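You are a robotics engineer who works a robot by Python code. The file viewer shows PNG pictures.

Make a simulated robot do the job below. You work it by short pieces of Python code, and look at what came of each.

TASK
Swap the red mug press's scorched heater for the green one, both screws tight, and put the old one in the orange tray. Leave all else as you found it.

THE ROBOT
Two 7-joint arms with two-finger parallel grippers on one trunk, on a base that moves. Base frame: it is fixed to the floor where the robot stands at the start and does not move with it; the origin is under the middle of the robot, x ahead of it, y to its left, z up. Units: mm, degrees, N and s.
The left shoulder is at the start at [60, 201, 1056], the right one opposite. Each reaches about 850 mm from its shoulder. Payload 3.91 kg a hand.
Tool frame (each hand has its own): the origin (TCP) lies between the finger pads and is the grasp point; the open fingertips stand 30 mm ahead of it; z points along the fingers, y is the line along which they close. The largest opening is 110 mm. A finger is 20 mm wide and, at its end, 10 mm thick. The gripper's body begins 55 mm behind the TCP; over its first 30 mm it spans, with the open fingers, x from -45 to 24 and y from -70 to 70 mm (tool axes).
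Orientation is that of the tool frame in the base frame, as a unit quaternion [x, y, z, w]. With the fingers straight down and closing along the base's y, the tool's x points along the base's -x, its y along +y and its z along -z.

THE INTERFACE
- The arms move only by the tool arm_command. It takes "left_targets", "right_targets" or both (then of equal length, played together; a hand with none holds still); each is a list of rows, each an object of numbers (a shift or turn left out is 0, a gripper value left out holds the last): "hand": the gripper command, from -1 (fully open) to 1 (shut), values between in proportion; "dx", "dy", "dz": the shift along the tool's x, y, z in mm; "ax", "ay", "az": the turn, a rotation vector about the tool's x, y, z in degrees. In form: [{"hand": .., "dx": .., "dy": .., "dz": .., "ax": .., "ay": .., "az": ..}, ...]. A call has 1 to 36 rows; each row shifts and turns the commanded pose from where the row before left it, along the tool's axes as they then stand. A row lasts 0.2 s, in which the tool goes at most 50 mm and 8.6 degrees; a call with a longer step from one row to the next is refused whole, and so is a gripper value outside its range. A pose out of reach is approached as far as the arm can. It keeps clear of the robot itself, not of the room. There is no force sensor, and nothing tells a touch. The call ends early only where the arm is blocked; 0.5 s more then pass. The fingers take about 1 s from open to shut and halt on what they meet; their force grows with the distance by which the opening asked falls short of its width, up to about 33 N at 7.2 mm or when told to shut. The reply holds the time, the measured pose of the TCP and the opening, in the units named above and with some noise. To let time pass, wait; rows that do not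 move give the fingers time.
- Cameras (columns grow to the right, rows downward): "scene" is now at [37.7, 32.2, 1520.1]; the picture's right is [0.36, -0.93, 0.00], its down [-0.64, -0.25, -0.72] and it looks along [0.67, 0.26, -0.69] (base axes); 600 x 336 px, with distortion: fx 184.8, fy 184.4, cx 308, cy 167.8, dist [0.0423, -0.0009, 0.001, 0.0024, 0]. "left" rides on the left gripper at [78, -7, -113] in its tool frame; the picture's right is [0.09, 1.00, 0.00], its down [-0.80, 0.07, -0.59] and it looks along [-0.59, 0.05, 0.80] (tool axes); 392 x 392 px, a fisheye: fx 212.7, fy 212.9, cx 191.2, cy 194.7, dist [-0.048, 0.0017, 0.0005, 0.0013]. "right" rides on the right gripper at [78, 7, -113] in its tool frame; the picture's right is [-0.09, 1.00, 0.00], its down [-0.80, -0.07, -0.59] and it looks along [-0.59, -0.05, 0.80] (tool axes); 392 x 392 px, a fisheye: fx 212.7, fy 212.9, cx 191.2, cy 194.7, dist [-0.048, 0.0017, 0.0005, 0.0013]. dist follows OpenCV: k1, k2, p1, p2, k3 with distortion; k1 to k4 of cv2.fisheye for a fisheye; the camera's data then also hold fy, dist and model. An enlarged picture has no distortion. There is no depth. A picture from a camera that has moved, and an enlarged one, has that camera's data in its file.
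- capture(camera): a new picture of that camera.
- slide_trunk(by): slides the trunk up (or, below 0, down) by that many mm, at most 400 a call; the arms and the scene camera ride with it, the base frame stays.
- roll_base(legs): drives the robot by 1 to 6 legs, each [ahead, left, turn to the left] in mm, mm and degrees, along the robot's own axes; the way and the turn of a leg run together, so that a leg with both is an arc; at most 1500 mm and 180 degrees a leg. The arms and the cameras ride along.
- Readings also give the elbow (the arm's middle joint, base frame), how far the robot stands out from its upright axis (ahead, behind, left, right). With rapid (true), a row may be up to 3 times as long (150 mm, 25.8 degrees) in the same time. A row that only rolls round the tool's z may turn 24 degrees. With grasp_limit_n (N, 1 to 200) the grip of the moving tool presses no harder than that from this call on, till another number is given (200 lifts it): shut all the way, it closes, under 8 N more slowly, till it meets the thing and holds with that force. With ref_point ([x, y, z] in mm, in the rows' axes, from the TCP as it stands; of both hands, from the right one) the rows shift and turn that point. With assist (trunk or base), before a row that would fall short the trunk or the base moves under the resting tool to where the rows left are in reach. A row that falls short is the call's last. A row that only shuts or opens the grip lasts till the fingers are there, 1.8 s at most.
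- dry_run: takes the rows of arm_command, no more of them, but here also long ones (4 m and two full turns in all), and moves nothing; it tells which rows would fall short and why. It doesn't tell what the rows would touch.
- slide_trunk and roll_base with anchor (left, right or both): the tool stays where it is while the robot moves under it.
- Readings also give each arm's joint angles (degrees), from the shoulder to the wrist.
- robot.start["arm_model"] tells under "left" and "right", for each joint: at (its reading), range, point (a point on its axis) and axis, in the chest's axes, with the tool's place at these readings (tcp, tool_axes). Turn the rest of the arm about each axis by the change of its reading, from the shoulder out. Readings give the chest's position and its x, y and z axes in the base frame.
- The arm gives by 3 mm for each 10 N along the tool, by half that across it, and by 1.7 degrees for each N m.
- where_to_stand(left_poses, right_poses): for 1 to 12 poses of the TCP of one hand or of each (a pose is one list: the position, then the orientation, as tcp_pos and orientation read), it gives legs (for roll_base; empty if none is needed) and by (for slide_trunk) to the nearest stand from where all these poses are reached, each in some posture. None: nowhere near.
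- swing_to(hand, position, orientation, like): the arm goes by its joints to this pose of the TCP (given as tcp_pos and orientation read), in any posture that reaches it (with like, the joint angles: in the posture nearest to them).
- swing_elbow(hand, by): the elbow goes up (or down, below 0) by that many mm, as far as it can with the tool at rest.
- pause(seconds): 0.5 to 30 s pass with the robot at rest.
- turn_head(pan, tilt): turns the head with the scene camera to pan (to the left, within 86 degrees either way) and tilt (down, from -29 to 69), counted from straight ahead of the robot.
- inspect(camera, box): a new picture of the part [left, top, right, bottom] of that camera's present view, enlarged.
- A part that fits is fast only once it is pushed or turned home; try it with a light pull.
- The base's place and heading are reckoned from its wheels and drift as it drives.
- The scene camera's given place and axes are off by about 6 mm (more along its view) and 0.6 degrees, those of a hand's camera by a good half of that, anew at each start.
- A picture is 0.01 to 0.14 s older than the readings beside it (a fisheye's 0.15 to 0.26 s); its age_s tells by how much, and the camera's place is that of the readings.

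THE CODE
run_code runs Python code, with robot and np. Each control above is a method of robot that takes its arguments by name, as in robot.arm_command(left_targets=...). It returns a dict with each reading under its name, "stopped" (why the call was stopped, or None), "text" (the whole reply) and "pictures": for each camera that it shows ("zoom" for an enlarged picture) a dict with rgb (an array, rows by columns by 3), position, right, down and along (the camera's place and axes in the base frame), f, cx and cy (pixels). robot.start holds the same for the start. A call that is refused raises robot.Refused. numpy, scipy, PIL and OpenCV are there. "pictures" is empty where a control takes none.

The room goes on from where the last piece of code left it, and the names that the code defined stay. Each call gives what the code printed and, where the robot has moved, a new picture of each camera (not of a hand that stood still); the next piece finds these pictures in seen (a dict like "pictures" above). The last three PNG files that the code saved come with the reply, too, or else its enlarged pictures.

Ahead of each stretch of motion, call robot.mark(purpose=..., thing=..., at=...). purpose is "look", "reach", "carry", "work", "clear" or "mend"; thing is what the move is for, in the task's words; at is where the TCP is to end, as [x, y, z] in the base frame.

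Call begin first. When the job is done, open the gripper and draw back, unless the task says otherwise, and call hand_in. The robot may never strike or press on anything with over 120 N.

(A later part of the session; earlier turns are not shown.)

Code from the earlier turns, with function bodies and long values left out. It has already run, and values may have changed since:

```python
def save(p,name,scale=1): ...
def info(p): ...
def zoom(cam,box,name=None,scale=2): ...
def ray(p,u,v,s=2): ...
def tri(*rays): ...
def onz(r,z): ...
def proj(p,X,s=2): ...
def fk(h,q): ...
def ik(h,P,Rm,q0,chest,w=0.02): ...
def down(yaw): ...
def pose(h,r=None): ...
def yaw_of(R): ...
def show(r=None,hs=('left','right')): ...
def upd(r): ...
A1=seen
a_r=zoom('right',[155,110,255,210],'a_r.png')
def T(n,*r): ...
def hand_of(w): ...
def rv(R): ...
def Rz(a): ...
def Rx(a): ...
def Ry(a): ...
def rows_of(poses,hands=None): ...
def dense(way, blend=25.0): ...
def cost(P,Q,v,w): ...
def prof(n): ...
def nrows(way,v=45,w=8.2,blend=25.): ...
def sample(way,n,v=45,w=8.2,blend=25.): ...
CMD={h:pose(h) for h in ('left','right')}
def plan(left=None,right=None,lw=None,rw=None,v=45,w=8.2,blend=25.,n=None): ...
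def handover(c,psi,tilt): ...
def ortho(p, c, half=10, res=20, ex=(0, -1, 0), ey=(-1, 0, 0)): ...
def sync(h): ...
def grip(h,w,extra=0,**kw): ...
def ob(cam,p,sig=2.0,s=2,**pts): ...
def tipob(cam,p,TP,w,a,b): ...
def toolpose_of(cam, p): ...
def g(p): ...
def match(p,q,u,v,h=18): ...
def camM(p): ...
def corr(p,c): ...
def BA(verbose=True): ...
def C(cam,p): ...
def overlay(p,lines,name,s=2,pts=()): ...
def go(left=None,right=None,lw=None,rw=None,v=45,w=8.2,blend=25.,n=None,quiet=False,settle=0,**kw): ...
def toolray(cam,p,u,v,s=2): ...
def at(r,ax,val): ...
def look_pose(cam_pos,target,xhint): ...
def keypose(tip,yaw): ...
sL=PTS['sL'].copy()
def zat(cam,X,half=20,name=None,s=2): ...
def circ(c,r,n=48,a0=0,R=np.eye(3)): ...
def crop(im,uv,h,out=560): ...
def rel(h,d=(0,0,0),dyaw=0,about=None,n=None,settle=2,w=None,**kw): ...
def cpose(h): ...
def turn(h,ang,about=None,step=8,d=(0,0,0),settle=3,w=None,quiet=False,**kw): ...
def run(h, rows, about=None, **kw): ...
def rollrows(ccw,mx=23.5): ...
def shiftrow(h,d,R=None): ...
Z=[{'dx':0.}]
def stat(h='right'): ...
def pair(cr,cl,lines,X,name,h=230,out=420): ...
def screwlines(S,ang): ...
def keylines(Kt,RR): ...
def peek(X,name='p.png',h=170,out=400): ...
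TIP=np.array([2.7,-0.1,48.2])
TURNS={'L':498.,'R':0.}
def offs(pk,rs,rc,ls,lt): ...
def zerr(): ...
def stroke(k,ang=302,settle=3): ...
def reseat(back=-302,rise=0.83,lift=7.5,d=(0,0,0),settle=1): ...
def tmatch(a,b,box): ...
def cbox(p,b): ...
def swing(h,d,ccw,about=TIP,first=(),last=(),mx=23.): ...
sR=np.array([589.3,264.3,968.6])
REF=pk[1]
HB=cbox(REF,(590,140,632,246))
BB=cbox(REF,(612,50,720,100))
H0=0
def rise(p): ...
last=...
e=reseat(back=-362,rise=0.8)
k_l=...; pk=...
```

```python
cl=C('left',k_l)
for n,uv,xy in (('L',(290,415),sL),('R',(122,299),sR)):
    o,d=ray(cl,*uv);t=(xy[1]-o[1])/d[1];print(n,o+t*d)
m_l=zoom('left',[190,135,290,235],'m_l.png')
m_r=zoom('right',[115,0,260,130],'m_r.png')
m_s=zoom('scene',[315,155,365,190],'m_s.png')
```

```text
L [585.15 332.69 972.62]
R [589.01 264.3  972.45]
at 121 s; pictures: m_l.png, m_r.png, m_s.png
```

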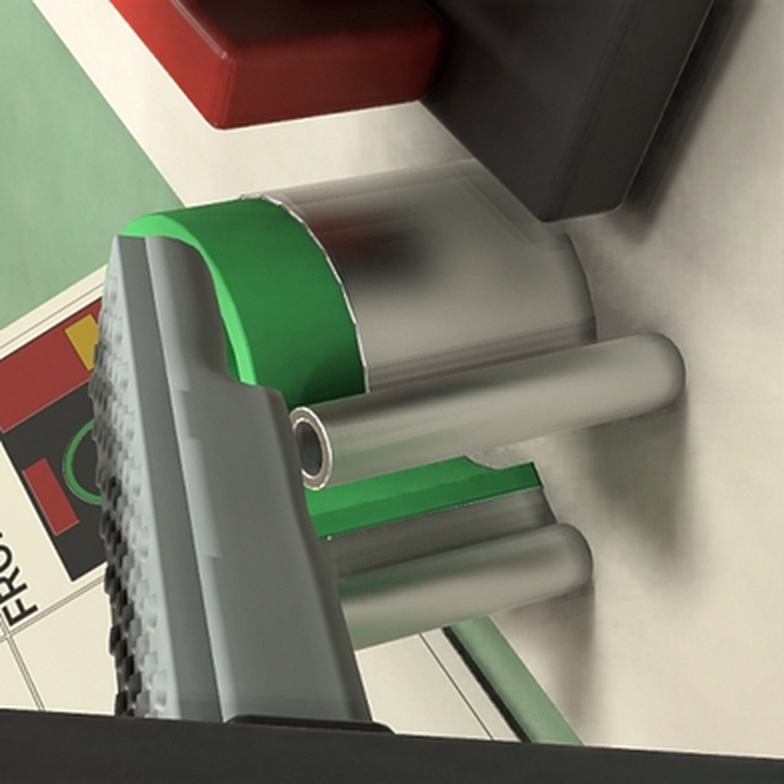

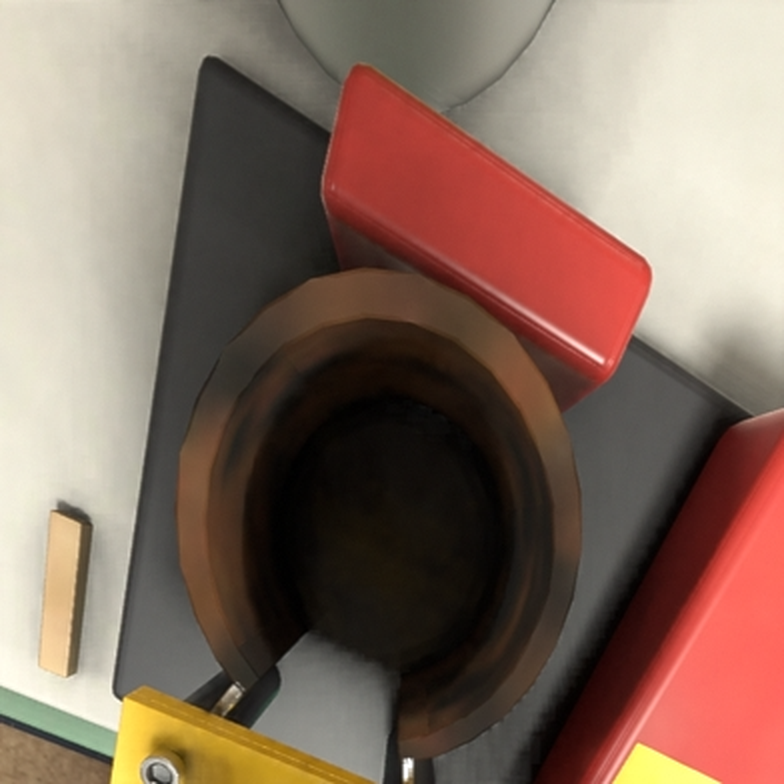

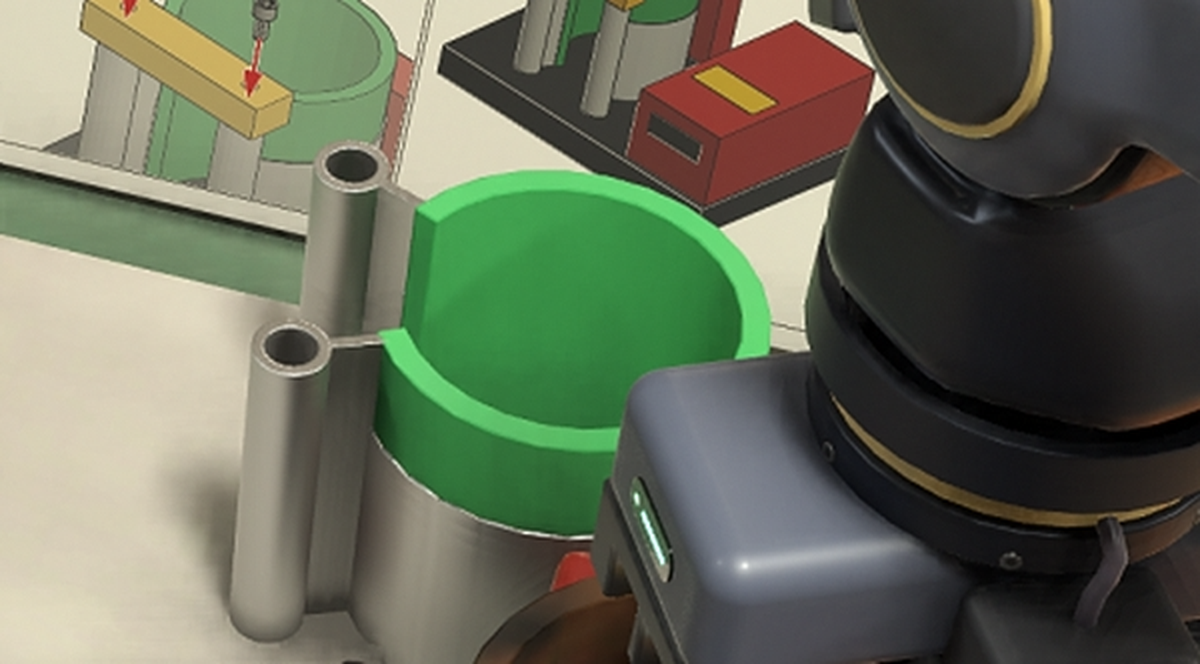

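```python
cs,cl,cr=C('scene',m_s),C('left',m_l),C('right',m_r)
tn=T('near tube top',ray(cl,311,447),ray(cs,291,348));tf=onz(ray(cs,351,166),tn[2]);print(tf,np.linalg.norm(tf-tn))
def fitcirc(P):
    P=np.array(P);A=np.c_[2*P[:,:2],np.ones(len(P))];x=np.linalg.lstsq(A,(P[:,:2]**2).sum(1),rcond=None)[0]
    r=np.sqrt(x[2]+x[0]**2+x[1]**2);return x[:2],r,np.round(np.linalg.norm(P[:,:2]-x[:2],axis=1)-r,1)
print('green',fitcirc([onz(ray(cs,*uv),tn[2]) for uv in [(771,320),(570,170),(560,448),(380,332),(415,208),(700,207),(447,417),(470,183)]]))
print('tube r',np.linalg.norm(onz(ray(cs,253,345),tn[2])-onz(ray(cs,330,350),tn[2]))/2,np.linalg.norm(onz(ray(cs,265,346),tn[2])-onz(ray(cs,319,350),tn[2]))/2)
for z in (945,949):
    print(z,'old',fitcirc([onz(ray(cr,*uv),z) for uv in [(179,500),(225,345),(365,268),(520,345),(581,520),(545,670),(450,750),(205,640)]]))
    print(z,'old',fitcirc([onz(ray(C('right',a_r),*uv),z) for uv in [(143,530),(175,635),(300,725),(430,740),(590,665),(667,510),(625,375),(180,400)]]))
print('red block',T('c',ray(cr,332,190),ray(cl,222,122)),T('c',ray(cr,360,70),ray(cl,222,122)))
print('press base far L',T('c',ray(cr,208,60),ray(cl,545,220)))
```

```text
near tube top [756.54 421.23 915.5 ] [0.69, 0.69]
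[825.01 427.5  915.5 ] 68.75734091467874
green (array([797.31, 362.24]), np.float64(49.25611077149886), array([-0.9, -0.2, -0.9, -0.5,  0.1,  1.6,  1.7, -0.9]))
tube r 9.294329737102094 6.51943525263835
945 old (array([648.07, 301.54]), np.float64(48.85045728600439), array([-0.6,  0.4,  0.1, -0.2, -0.3,  0.6, -0.4,  0.3]))
945 old (array([650.42, 303.15]), np.float64(48.97566844052146), array([-0.4, -0. , -0.2,  0.6, -0.2, -0.3,  0.2,  0.4]))
949 old (array([648.28, 301.48]), np.float64(47.8018996447509), array([-0.6,  0.4,  0.1, -0.2, -0.3,  0.6, -0.3,  0.3]))
949 old (array([647.95, 302.96]), np.float64(48.167940598693214), array([-0.4, -0. , -0.2,  0.6, -0.2, -0.3,  0.2,  0.3]))
c [711.65 345.11 909.69] [7.32, 7.32]
c [723.25 342.3  907.53] [0.42, 0.42]
red block [711.65 345.11 909.69] [723.25 342.3  907.53]
c [725.51 392.59 844.32] [0.25, 0.25]
press base far L [725.51 392.59 844.32]
at 121 s; pictures: none, as the robot has not moved
```

```python
CMD_R_screwR=CMD['right']
BY=3.4
bar=np.array([587.2,298.4,956.4]);Rbar=down(-90+BY)
RPARK=(np.array([480,-120,1080.]),down(170))
robot.mark(purpose='clear',thing='right screw',at=RPARK[0].tolist())
p,R=CMD['right']
go(right=[(p+[0,0,45],R),RPARK],blend=20)
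robot.mark(purpose='reach',thing='yellow bar',at=(bar+[0,0,25]).tolist())
go(left=[(bar+[0,40,100],Rx(-8)@down(-75)),(bar+[0,0,58],Rbar)],lw=46,settle=3)
n_l=zoom('left',[140,70,250,200],'n_l.png')
```

```text
right rows 12 at [ 478.5 -121.5 1081.1] err [-1.5 -1.5  1.1] rot err [ 0.01  0.11 -0.44] w 4.1 q [91.7, 31.1, 105.5, 103.8, -48.8, 93.1, -150.8]
left rows 19 at [ 588.4  297.7 1013.4] err [ 1.2 -0.7 -1. ] rot err [-0.33  0.15  0.16] w 45.7 q [-14.9, 34.9, 15.3, 91.6, -27.9, 67.6, -44.2]
at 130 s; pictures: scene, right, left, n_l.png
```

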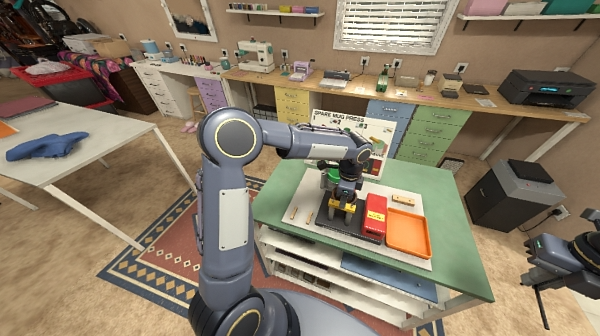

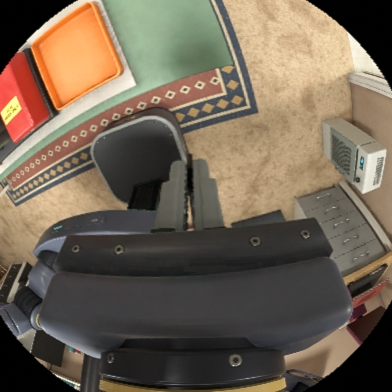

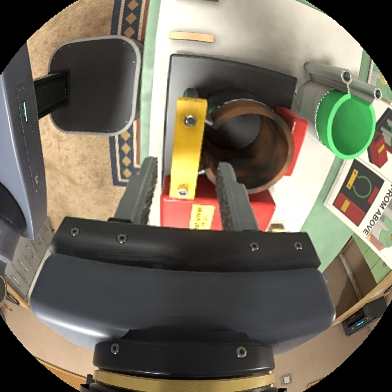

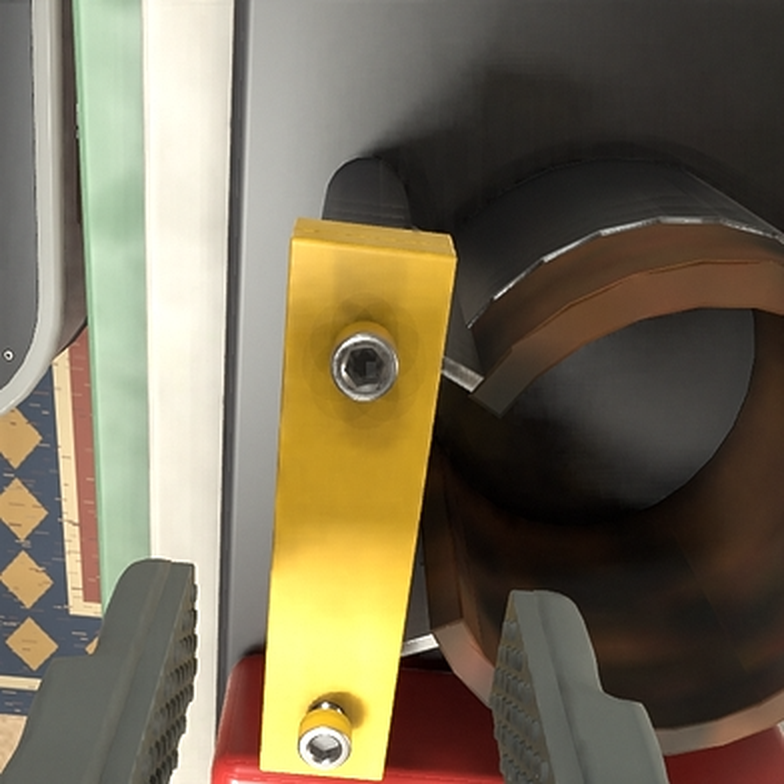

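```python
cn=C('left',n_l);P_,R_=toolpose_of('left',n_l)
cs_=[onz(ray(cn,*uv),963.2) for uv in [(290,239),(457,257),(384,779),(260,770)]]
print(np.round(cs_,1),np.mean(cs_,0),'tool',R_.T@(np.mean(cs_,0)-P_),P_)
a=onz(ray(cn,365,367),972.5);b=onz(ray(cn,326,749),972.5);print(a,b,np.linalg.norm(a-b),np.degrees(np.arctan2(b[0]-a[0],a[1]-b[1])),yaw_of(R_))
n_g=zoom('left',[300,55,392,165],'n_g.png')
n_t=zoom('right',[20,0,130,115],'n_t.png')
```

```text
[[572.6 346.1 963.2]
 [596.3 347.5 963.2]
 [601.3 253.6 963.2]
 [577.4 252.  963.2]] [586.88 299.8  963.2 ] tool [ 2.23 -1.4  50.38] [ 588.53  297.8  1013.59]
[585.34 333.07 972.5 ] [588.7  265.73 972.5 ] 67.41747674972306 2.8509149890138272 -86.40213676418131
at 130 s; pictures: n_g.png, n_t.png
```

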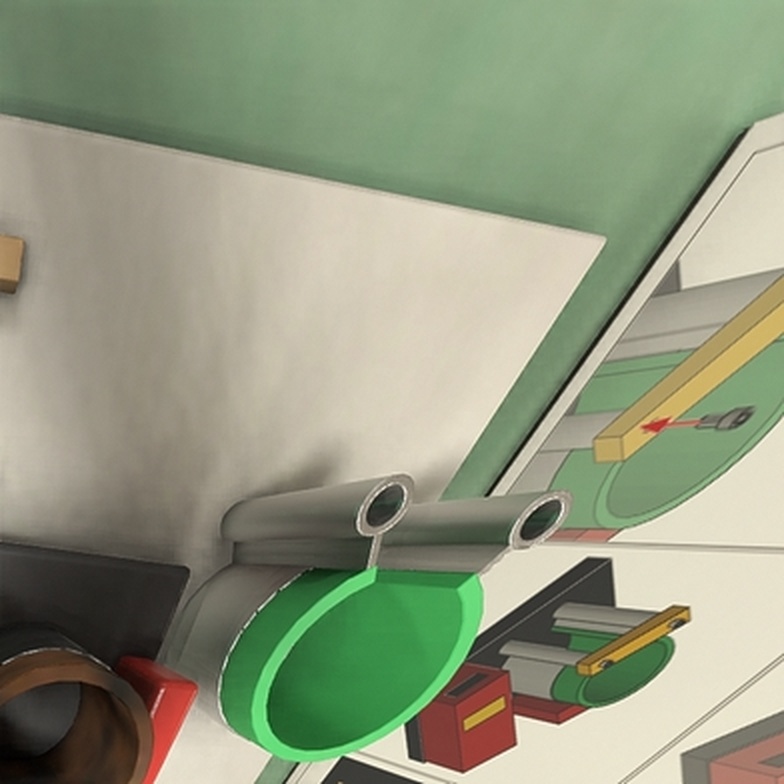

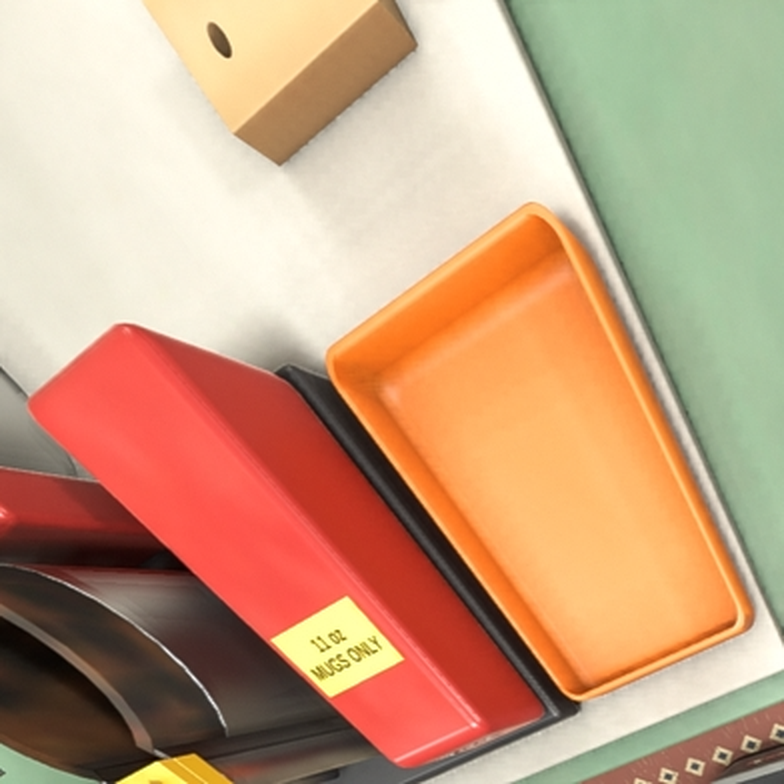

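```python
cg=C('left',n_g)
tn=T('near tube',ray(cg,384,505),ray(C('left',m_l),311,447),ray(C('scene',m_s),291,348));tf=T('far tube',ray(cg,540,519),ray(C('scene',m_s),351,166));print(onz(ray(cg,540,519),tn[2]))
ct=C('right',n_t)
TR=[onz(ray(ct,*uv),845) for uv in [(328,355),(533,203),(745,620),(578,700)]];print(np.round(TR),np.mean(TR,0))
p,R=CMD['left']
go(left=[(p+[-1.5,1.7,-31.7],Rz(-0.3)@R)],v=20,lw=36)
grip('left',0)
BARGRIP={'cmd':CMD['left'],'read':pose('left'),'cam':cpose('left')};print(BARGRIP['read'][0],BARGRIP['cam'][0])
bar_ref=zoom('left',[140,70,250,200])
robot.mark(purpose='carry',thing='yellow bar',at=[650,455,847])
rel('left',[0,0,8],n=2,settle=3)
o_l=zoom('left',[140,70,250,200]);o_s=zoom('scene',[322,185,364,222],'o_s.png')
```

```text
near tube [755.48 421.88 916.06] [0.94, 0.53, 1.24]
far tube [867.71 437.77 875.69] [0.28, 0.28]
[821.68 428.57 916.06]
[[734. 115. 845.]
 [742. -18. 845.]
 [578. -33. 845.]
 [568. 107. 845.]] [655.48  42.88 845.  ]
left rows 2 at [585.5 299.8 981.9] err [-0.2 -0.3 -0.8] rot err [-0.25  0.07 -0.1 ] w 35.7 q [-14.2, 36.8, 14.3, 94.9, -29.6, 62.5, -43.5]
left grip -> 23.4 None
[585.6 299.5 982.4] [586.28 298.43 982.59]
left rows 5 at [586.8 298.5 990.5] err [ 1.1 -1.6 -0.2] rot err [-0.16 -0.17 -0.02] w 23.4 q [-14.4, 36.2, 14.5, 94.2, -29.3, 63.7, -43.7]
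at 133 s; pictures: scene, left, o_s.png
```

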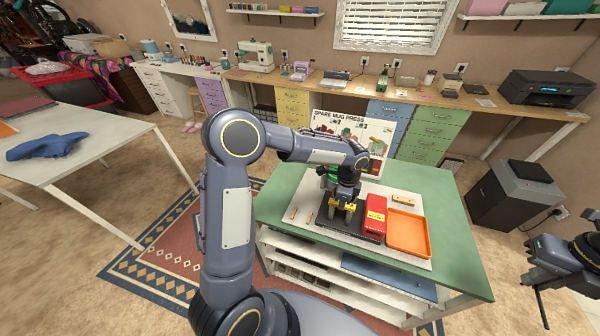

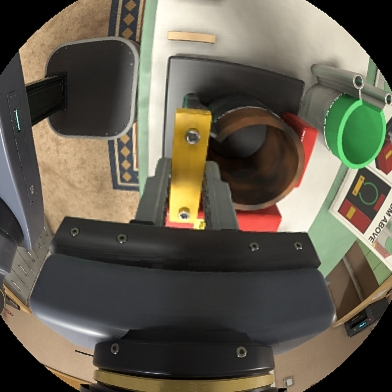

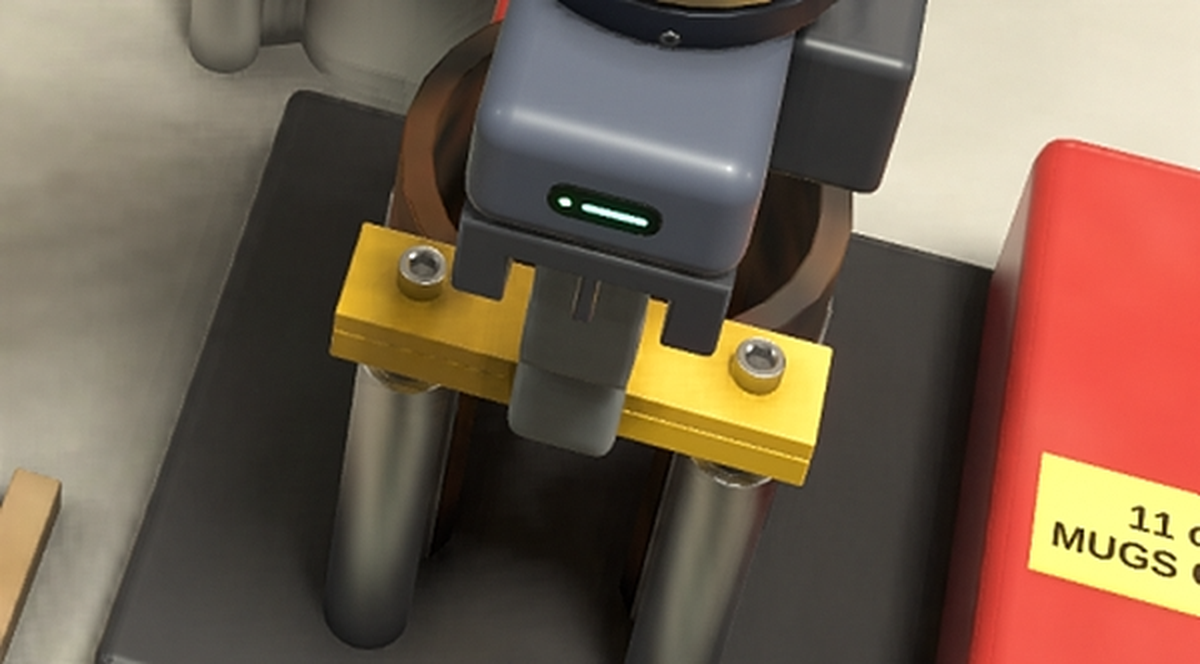

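```python
p,R=CMD['left']
BARPARK=np.array([648,458,848.0])
go(left=[(p+[0,0,35],R),(np.array([640,440,1015.]),R),(BARPARK+[0,0,90],R),(BARPARK+[0,0,10],R)],blend=22)
go(left=[(BARPARK,R)],n=2,settle=2)
print(cpose('left')[0])
q_s=zoom('scene',[285,185,325,225],'q_s.png');q_r=zoom('scene',[322,185,364,222],'q_p.png')
```

```text
left rows 9 at [647.7 458.  856.5] err [-0.3  0.  -1.5] rot err [-0.16 -0.17 -0.02] w 23.4 q [7.3, 46.5, 8.2, 91.0, -35.6, 48.5, -63.2]
left rows 4 at [647.7 458.2 852. ] err [-0.3  0.2  4. ] rot err [-0.08  0.08 -0.18] w 23.4 q [7.4, 47.4, 8.0, 90.7, -35.7, 48.2, -63.2]
[647.28 458.47 849.17]
at 136 s; pictures: scene, left, q_s.png, q_p.png
```

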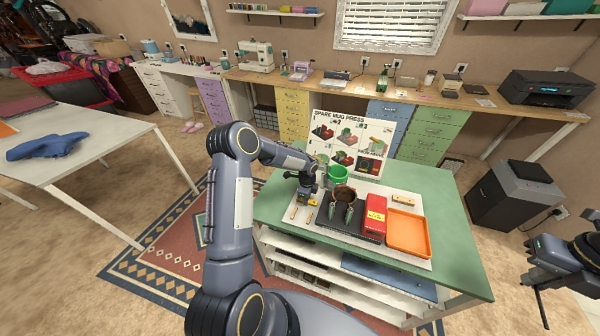

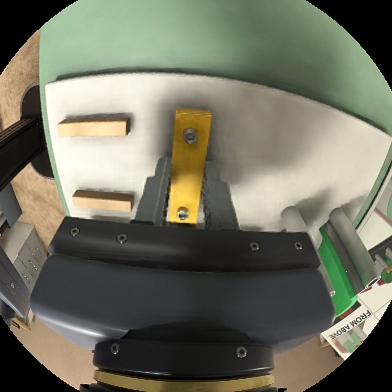

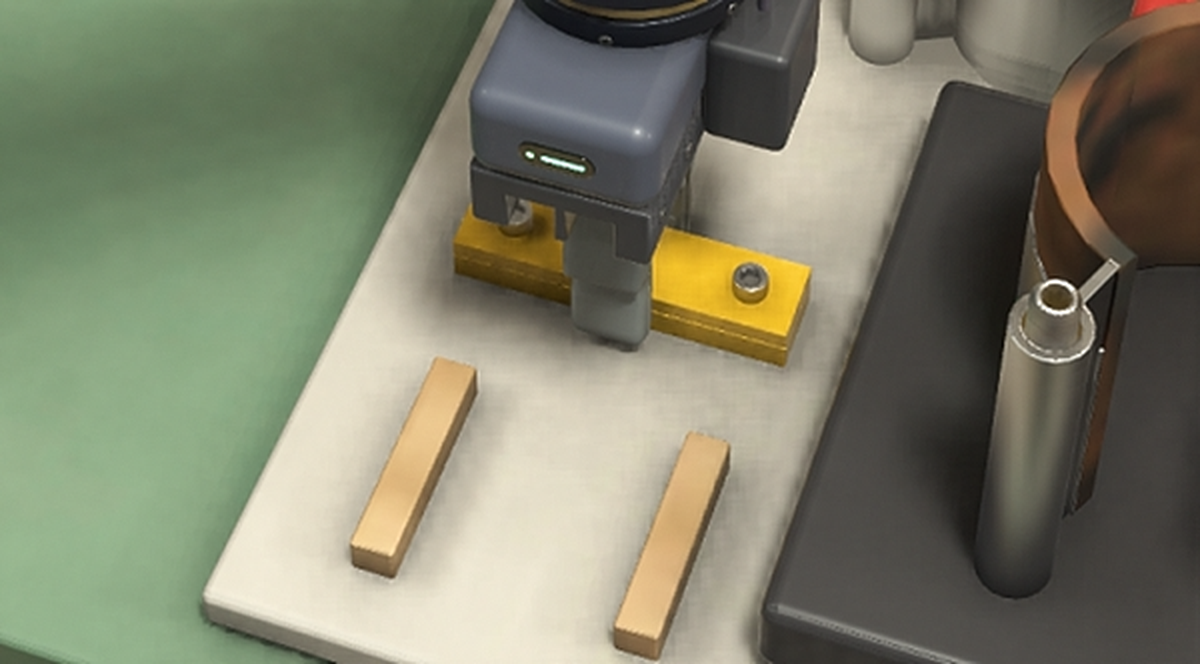

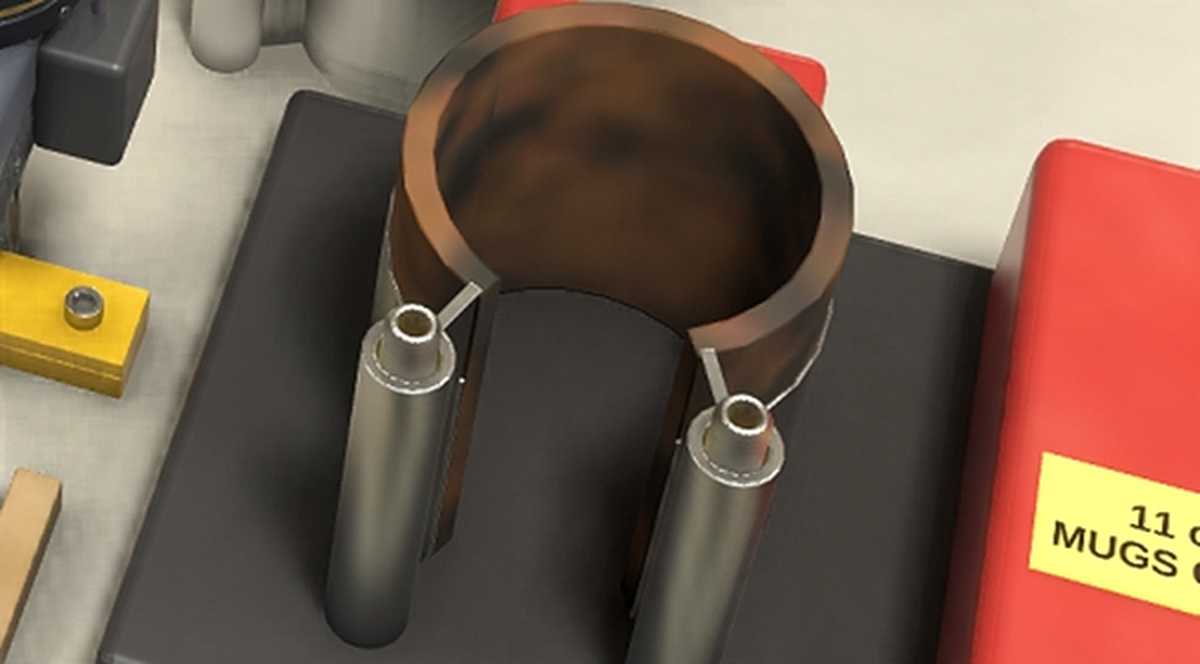

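```python
BARSET={'cmd':CMD['left'],'read':pose('left'),'cam':cpose('left')}
robot.mark(purpose='clear',thing='yellow bar',at=(BARPARK+[0,0,60]).tolist())
grip('left',42)
HC0=np.array([648.2,302.2,947.0]);RH=down(3.3)
robot.mark(purpose='reach',thing='scorched heater',at=HC0.tolist())
p,R=CMD['left']
way=[(p+[0,0,50],R),(np.array([648,440,1005.]),down(-55)),(np.array([648,320,1030.]),down(0)),(HC0+[0,0,48],RH)]
out,end=plan(left=way,blend=25);rows=out['left_targets'];rows[3]['hand']=-1.0
r=upd(robot.arm_command(left_targets=rows+Z*3));CMD['left']=end['left'];show(hs=['left'])
r_l=zoom('left',[110,80,275,225],'r_l.png')
```

```text
left grip -> 42.4 None
t 140.5 stopped None chest [131.3, 243.1, 1058.5]
left [649.3 301.  993.4] z [0.0001, -0.004, -1.0] yaw 3.55 w 110.2 q [-23.9, 42.9, -3.8, 79.6, -17.2, 66.3, 32.6]
at 141 s; pictures: scene, left, r_l.png
```

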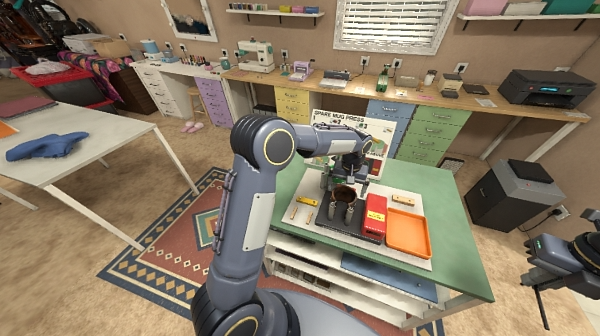

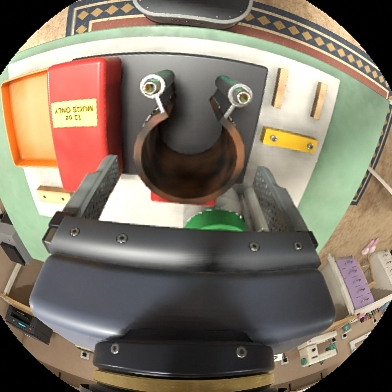

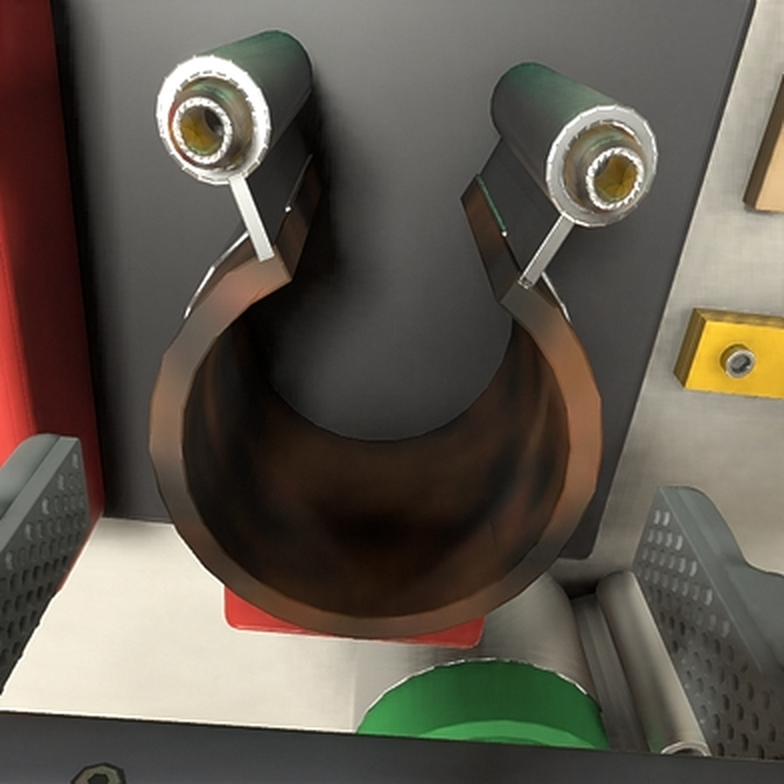

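```python
cn=C('left',r_l);P_,R_=toolpose_of('left',r_l)
c,rad,e=fitcirc([onz(ray(cn,*uv),949) for uv in [(149,455),(165,355),(215,280),(175,530),(255,607),(370,639),(490,605),(575,530),(602,410),(585,345)]]);print(c,rad,e,P_,R_.T@(np.r_[c,949]-P_))
tR=onz(ray(cn,214,119),949);tL=onz(ray(cn,602,165),949);print('tubes',tR,tL,np.linalg.norm(tR-tL),np.degrees(np.arctan2(tR[0]-tL[0],tL[1]-tR[1])),(tR+tL)/2)
for z in (956,958,960):
    a=onz(ray(cn,202,130),z);b=onz(ray(cn,615,178),z);print('posts',a,b,np.linalg.norm(a-b))
print('tube bottom',T('R',ray(cn,283,62),(tR,np.array([0,0,1.]))),T('L',ray(cn,523,95),(tL,np.array([0,0,1.]))))
d=np.r_[c-P_[:2],947-P_[2]];print(d)
p,R=CMD['left']
go(left=[(p+[d[0],d[1],-12],Rz(-0.2)@R),(p+d,Rz(-0.2)@R)],v=20,blend=8)
grip('left',0)
OLDGRIP={'cmd':CMD['left'],'read':pose('left'),'cam':cpose('left')};print(OLDGRIP['read'][0],OLDGRIP['cam'][0])
old_ref=zoom('left',[110,80,275,225],'old_ref.png')
```

```text
[646.56 299.83] 47.33515544679321 [ 0.  -0.6 -0.1  0.3  0.4  0.4 -1.2  0.   0.2  0.5] [647.62 299.55 993.08] [ 0.99  0.52 44.08]
tubes [588.28 264.38 949.  ] [585.1 330.1 949. ] 65.78909119929963 2.7712980001582426 [586.69 297.24 949.  ]
posts [589.17 263.69 956.  ] [585.82 331.05 956.  ] 67.43943978614614
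posts [588.88 264.05 958.  ] [585.57 330.52 958.  ] 66.55019232355762
posts [588.58 264.41 960.  ] [585.32 329.99 960.  ] 65.66094486096907
R [587.73 263.98 831.87] [0.68, 0.68]
L [584.66 330.28 839.61] [0.47, 0.47]
tube bottom [587.73 263.98 831.87] [584.66 330.28 839.61]
[ -1.07   0.28 -46.08]
left rows 4 at [647.9 302.  947.7] err [ 0.77 -0.48 -1.22] rot err [-0.23 -0.01  0.45] w 110.2 q [-22.6, 46.3, -4.4, 82.8, -17.8, 59.5, 33.1]
left grip -> 97.8 None
[646.9 300.3 948.9] [645.96 301.21 948.32]
at 143 s; pictures: scene, left, old_ref.png
```

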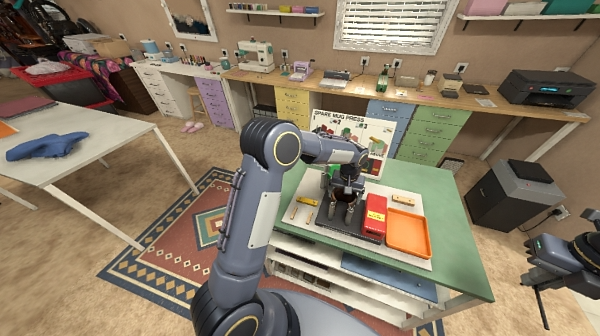

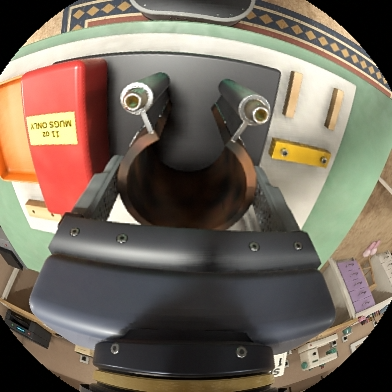

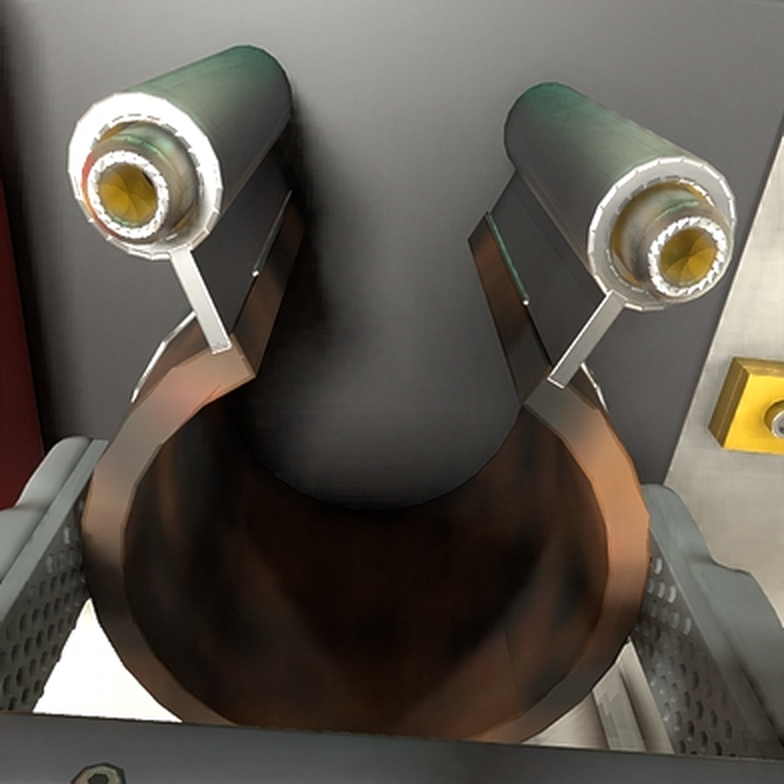

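```python
robot.mark(purpose='carry',thing='scorched heater',at=[665,43,922])
rel('left',[0,0,20],n=2,settle=1)
if abs(pose('left')[0][2]-CMD['left'][0][2])<4:
    rel('left',[0,0,108],v=30,settle=3)
s_l=zoom('left',[110,70,275,215],'s_l.png');s_s=zoom('scene',[315,165,375,222],'s_s.png')
```

```text
left rows 3 at [646.4 300.4 969.7] err [-0.73 -2.08  0.78] rot err [-0.12  0.11  0.45] w 97.8 q [-23.3, 44.4, -4.2, 81.9, -17.5, 62.5, 33.0]
left rows 8 at [ 646.6  300.1 1074.9] err [-0.53 -2.38 -2.02] rot err [-0.12  0.11  0.45] w 97.8 q [-26.5, 38.5, -3.4, 71.8, -16.1, 79.0, 31.6]
at 145 s; pictures: scene, left, s_l.png, s_s.png
```

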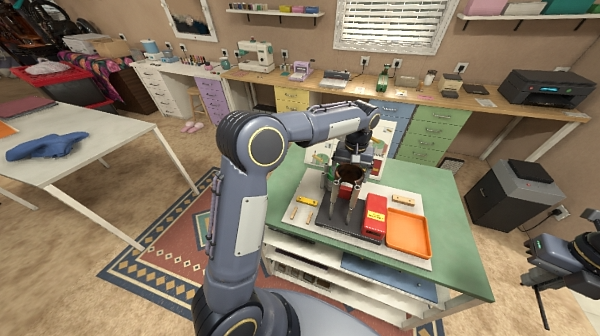

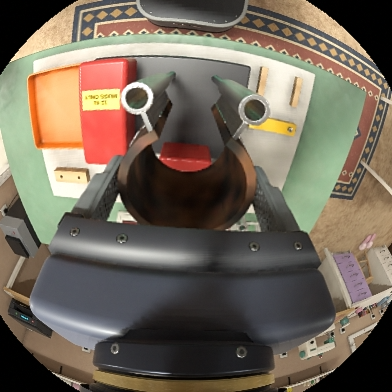

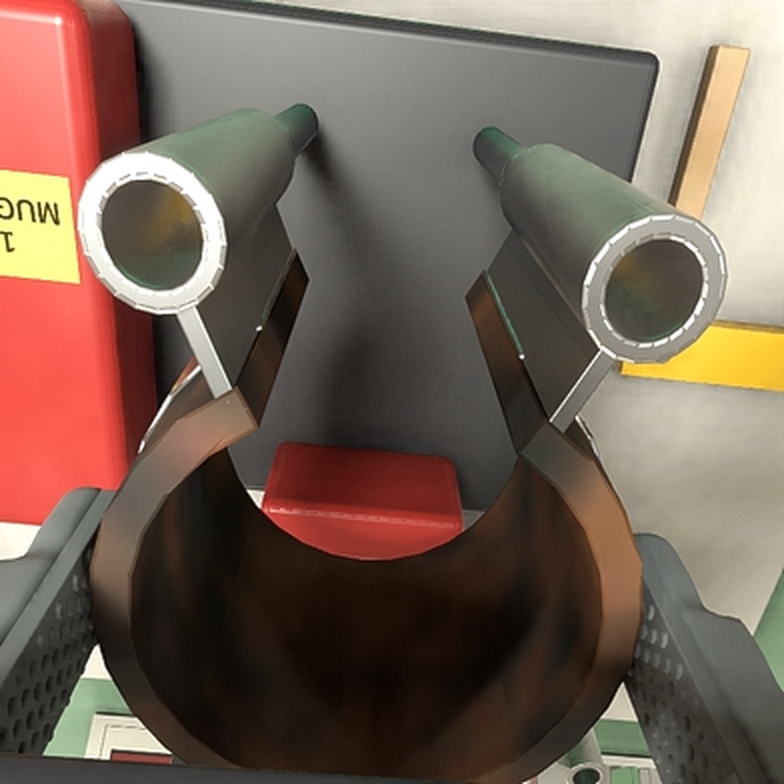

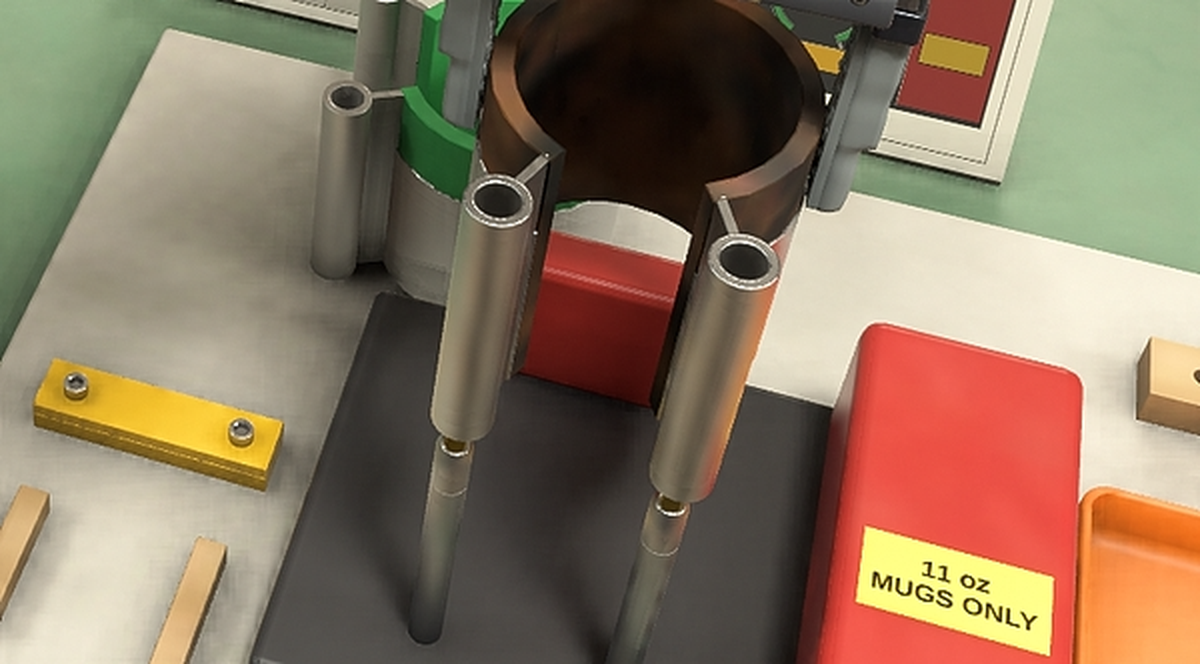

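```python
ABOVE={'cmd':CMD['left'],'read':pose('left'),'cam':cpose('left')};print(ABOVE['cmd'][0],ABOVE['cam'][0])
s_s2=zoom('scene',[328,190,358,215])
cs=C('scene',s_s)
print('red box top',[onz(ray(cs,*uv),915) for uv in [(870,326),(1080,372)]])
cn=C('left',A1['left']);
p,R=CMD['left'];TRAYP=np.array([659,47,921.5])
way=[(np.array([650,230,1070.]),R),(np.array([658,52,1040.]),R),(TRAYP+[0,0,70],R),(TRAYP+[0,0,12],R)]
out,end=plan(left=way,v=38,blend=20);d=robot.dry_run(**out);print(d['text'])
```

```text
[ 647.13  302.48 1076.92] [ 646.35  301.05 1075.78]
red box top [array([719.67, 213.56, 915.  ]), array([726.43, 142.19, 915.  ])]
every row is in reach
at 145 s; pictures: scene, 293_zoom.png
```

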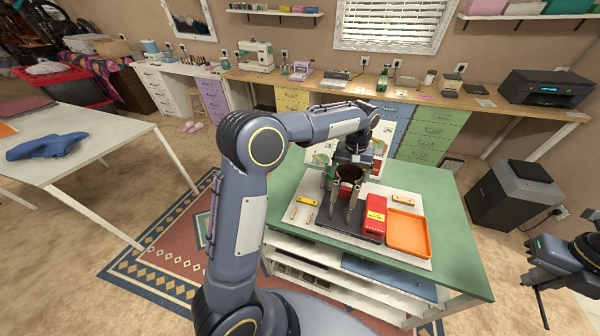

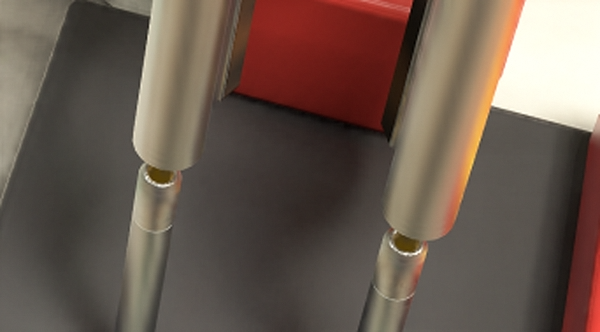

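```python
go(left=way,v=38,blend=20,settle=2)
t_s=zoom('scene',[375,185,440,265],'t_s.png')
```

```text
left rows 13 at [657.7  48.7 934.3] err [-1.3  1.7  0.8] rot err [-0.12  0.11  0.45] w 97.8 q [-40.8, 78.2, -1.4, 36.7, -13.4, 79.0, 48.1]
at 148 s; pictures: scene, left, t_s.png
```

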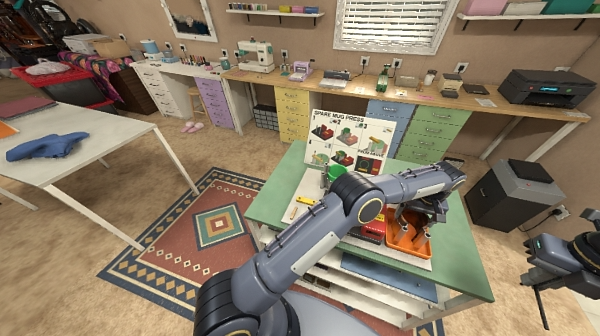

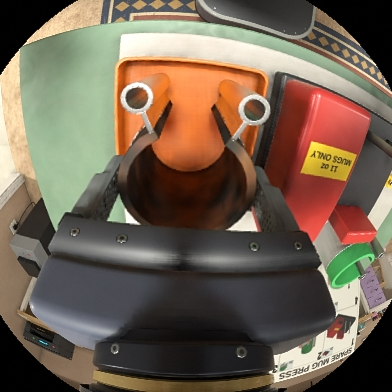

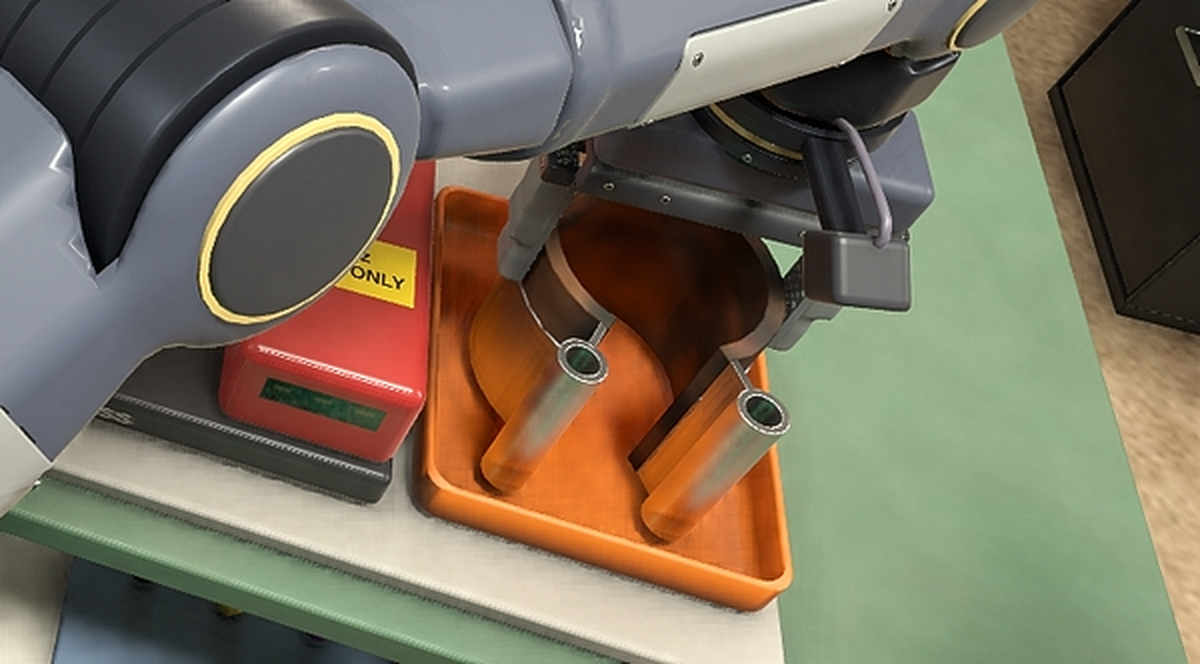

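```python
print('board far corner',onz(ray(cg,605,238),815),'card foot',onz(ray(cg,750,127),803),onz(ray(cg,487,495),803))
rel('left',[4,-3,-13.5],n=2,settle=2);print(cpose('left')[0]-CMD['left'][0])
t_l=zoom('left',[110,50,275,215],'t_l.png')
```

```text
board far corner [862.56 541.31 815.  ] card foot [903.38 580.53 803.  ] [907.11 459.76 803.  ]
left rows 4 at [661.7  44.  922.8] err [-1.3  0.   2.8] rot err [-0.23  0.11  0.45] w 97.8 q [-40.4, 80.4, -1.5, 34.3, -13.4, 79.0, 47.8]
[-1.4   1.34  3.52]
at 149 s; pictures: scene, left, t_l.png
```

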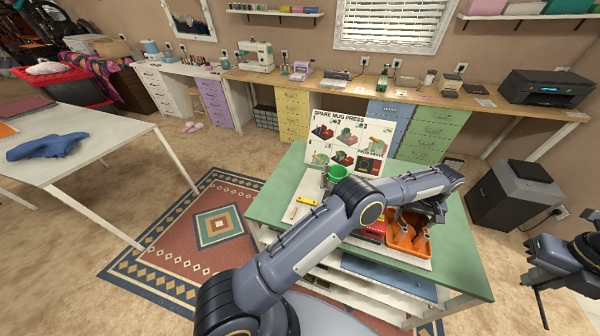

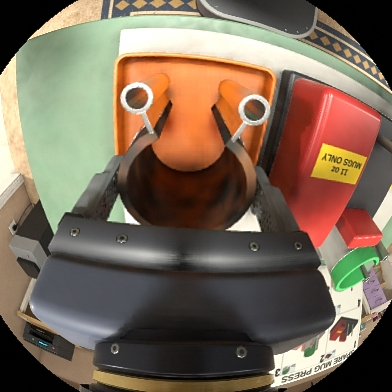

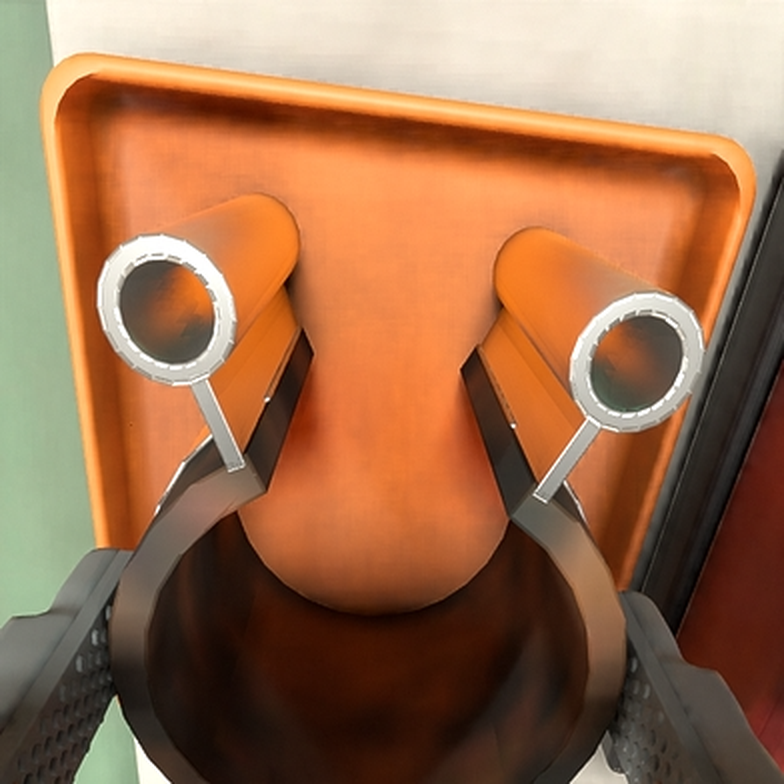

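```python
robot.mark(purpose='clear',thing='scorched heater',at=(CMD['left'][0]+[0,0,65]).tolist())
grip('left',110)
p,R=CMD['left']
GC=np.array([796.0,364.0,919.0]);RG=down(-84.4)
robot.mark(purpose='reach',thing='green heater',at=GC.tolist())
go(left=[(p+[0,0,75],R),(np.array([720,230,1000.]),down(-45)),(GC+[-5,-10,70],RG),(GC+[0,0,46],RG)],blend=22,settle=3)
u_l=zoom('left',[110,80,275,225],'u_l.png')
```

```text
left grip -> 109.9 None
left rows 18 at [795.8 363.1 961.8] err [-0.2 -0.9 -3.2] rot err [-0.25  0.07 -0.01] w 109.9 q [-7.2, 66.8, 11.0, 35.1, -29.4, 84.4, -67.7]
at 154 s; pictures: scene, left, u_l.png
```

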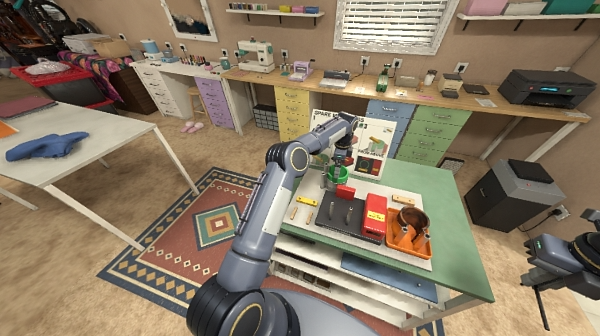

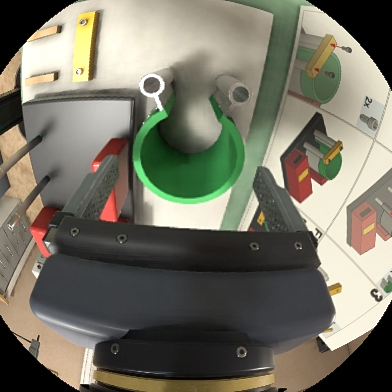

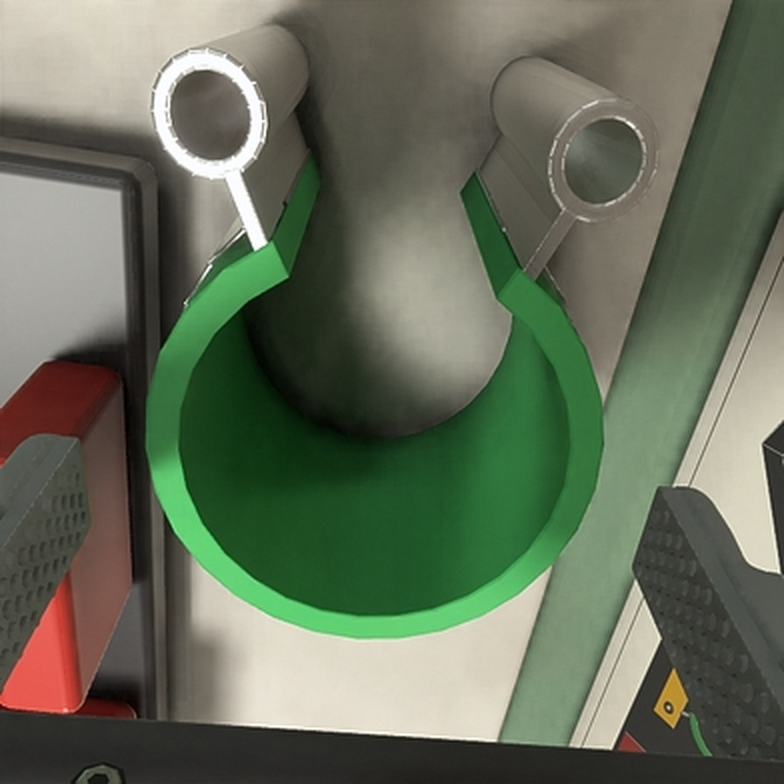

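```python
def tubes_tool(p,a,b,L=68.0):
    ra,rb=toolray('left',p,*a),toolray('left',p,*b)
    from scipy.optimize import brentq
    z=brentq(lambda z:np.linalg.norm(at(ra,2,z)-at(rb,2,z))-L,-60,200)
    A,B=at(ra,2,z),at(rb,2,z);return (A+B)/2,np.degrees(np.arctan2((B-A)[0],(B-A)[1]))
old_t=tubes_tool(s_l,(153,232),(654,288));print('old',old_t,tubes_tool(old_ref,(146,176),(662,233)))
gr_t=tubes_tool(u_l,(210,113),(603,160));print('green',gr_t)
P_,R_=toolpose_of('left',u_l);print(P_+R_@gr_t[0])
dt=gr_t[0]-old_t[0];dang=gr_t[1]-old_t[1]
p,R=CMD['left'];Rn=R@Rz(-dang)
pn=p+R@gr_t[0]-Rn@old_t[0];print(pn,dang,yaw_of(Rn))
```

```text
old (array([58.91,  0.54,  4.32]), np.float64(-0.5596216278724984)) (array([58.82,  0.53,  4.01]), np.float64(-0.4944065084312216))
green (array([61.22,  1.34, 47.93]), np.float64(-0.7064117747054754))
[790.43 424.38 913.8 ]
[796.42 366.37 921.39] -0.1467901468329771 -84.54679014683298
at 154 s; pictures: none, as the robot has not moved
```

```python
go(left=[(pn+[0,0,30],Rn),(pn,Rn)],v=20,blend=8)
grip('left',0,1)
v_l=zoom('left',[110,70,275,215],'v_l.png')
```

```text
left rows 4 at [796.8 363.  920.5] err [ 0.38 -3.37 -0.89] rot err [-0.17  0.15  0.14] w 109.9 q [-5.6, 68.8, 10.5, 38.5, -29.7, 78.9, -67.0]
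left grip -> 97.5 None
at 157 s; pictures: scene, left, v_l.png
```

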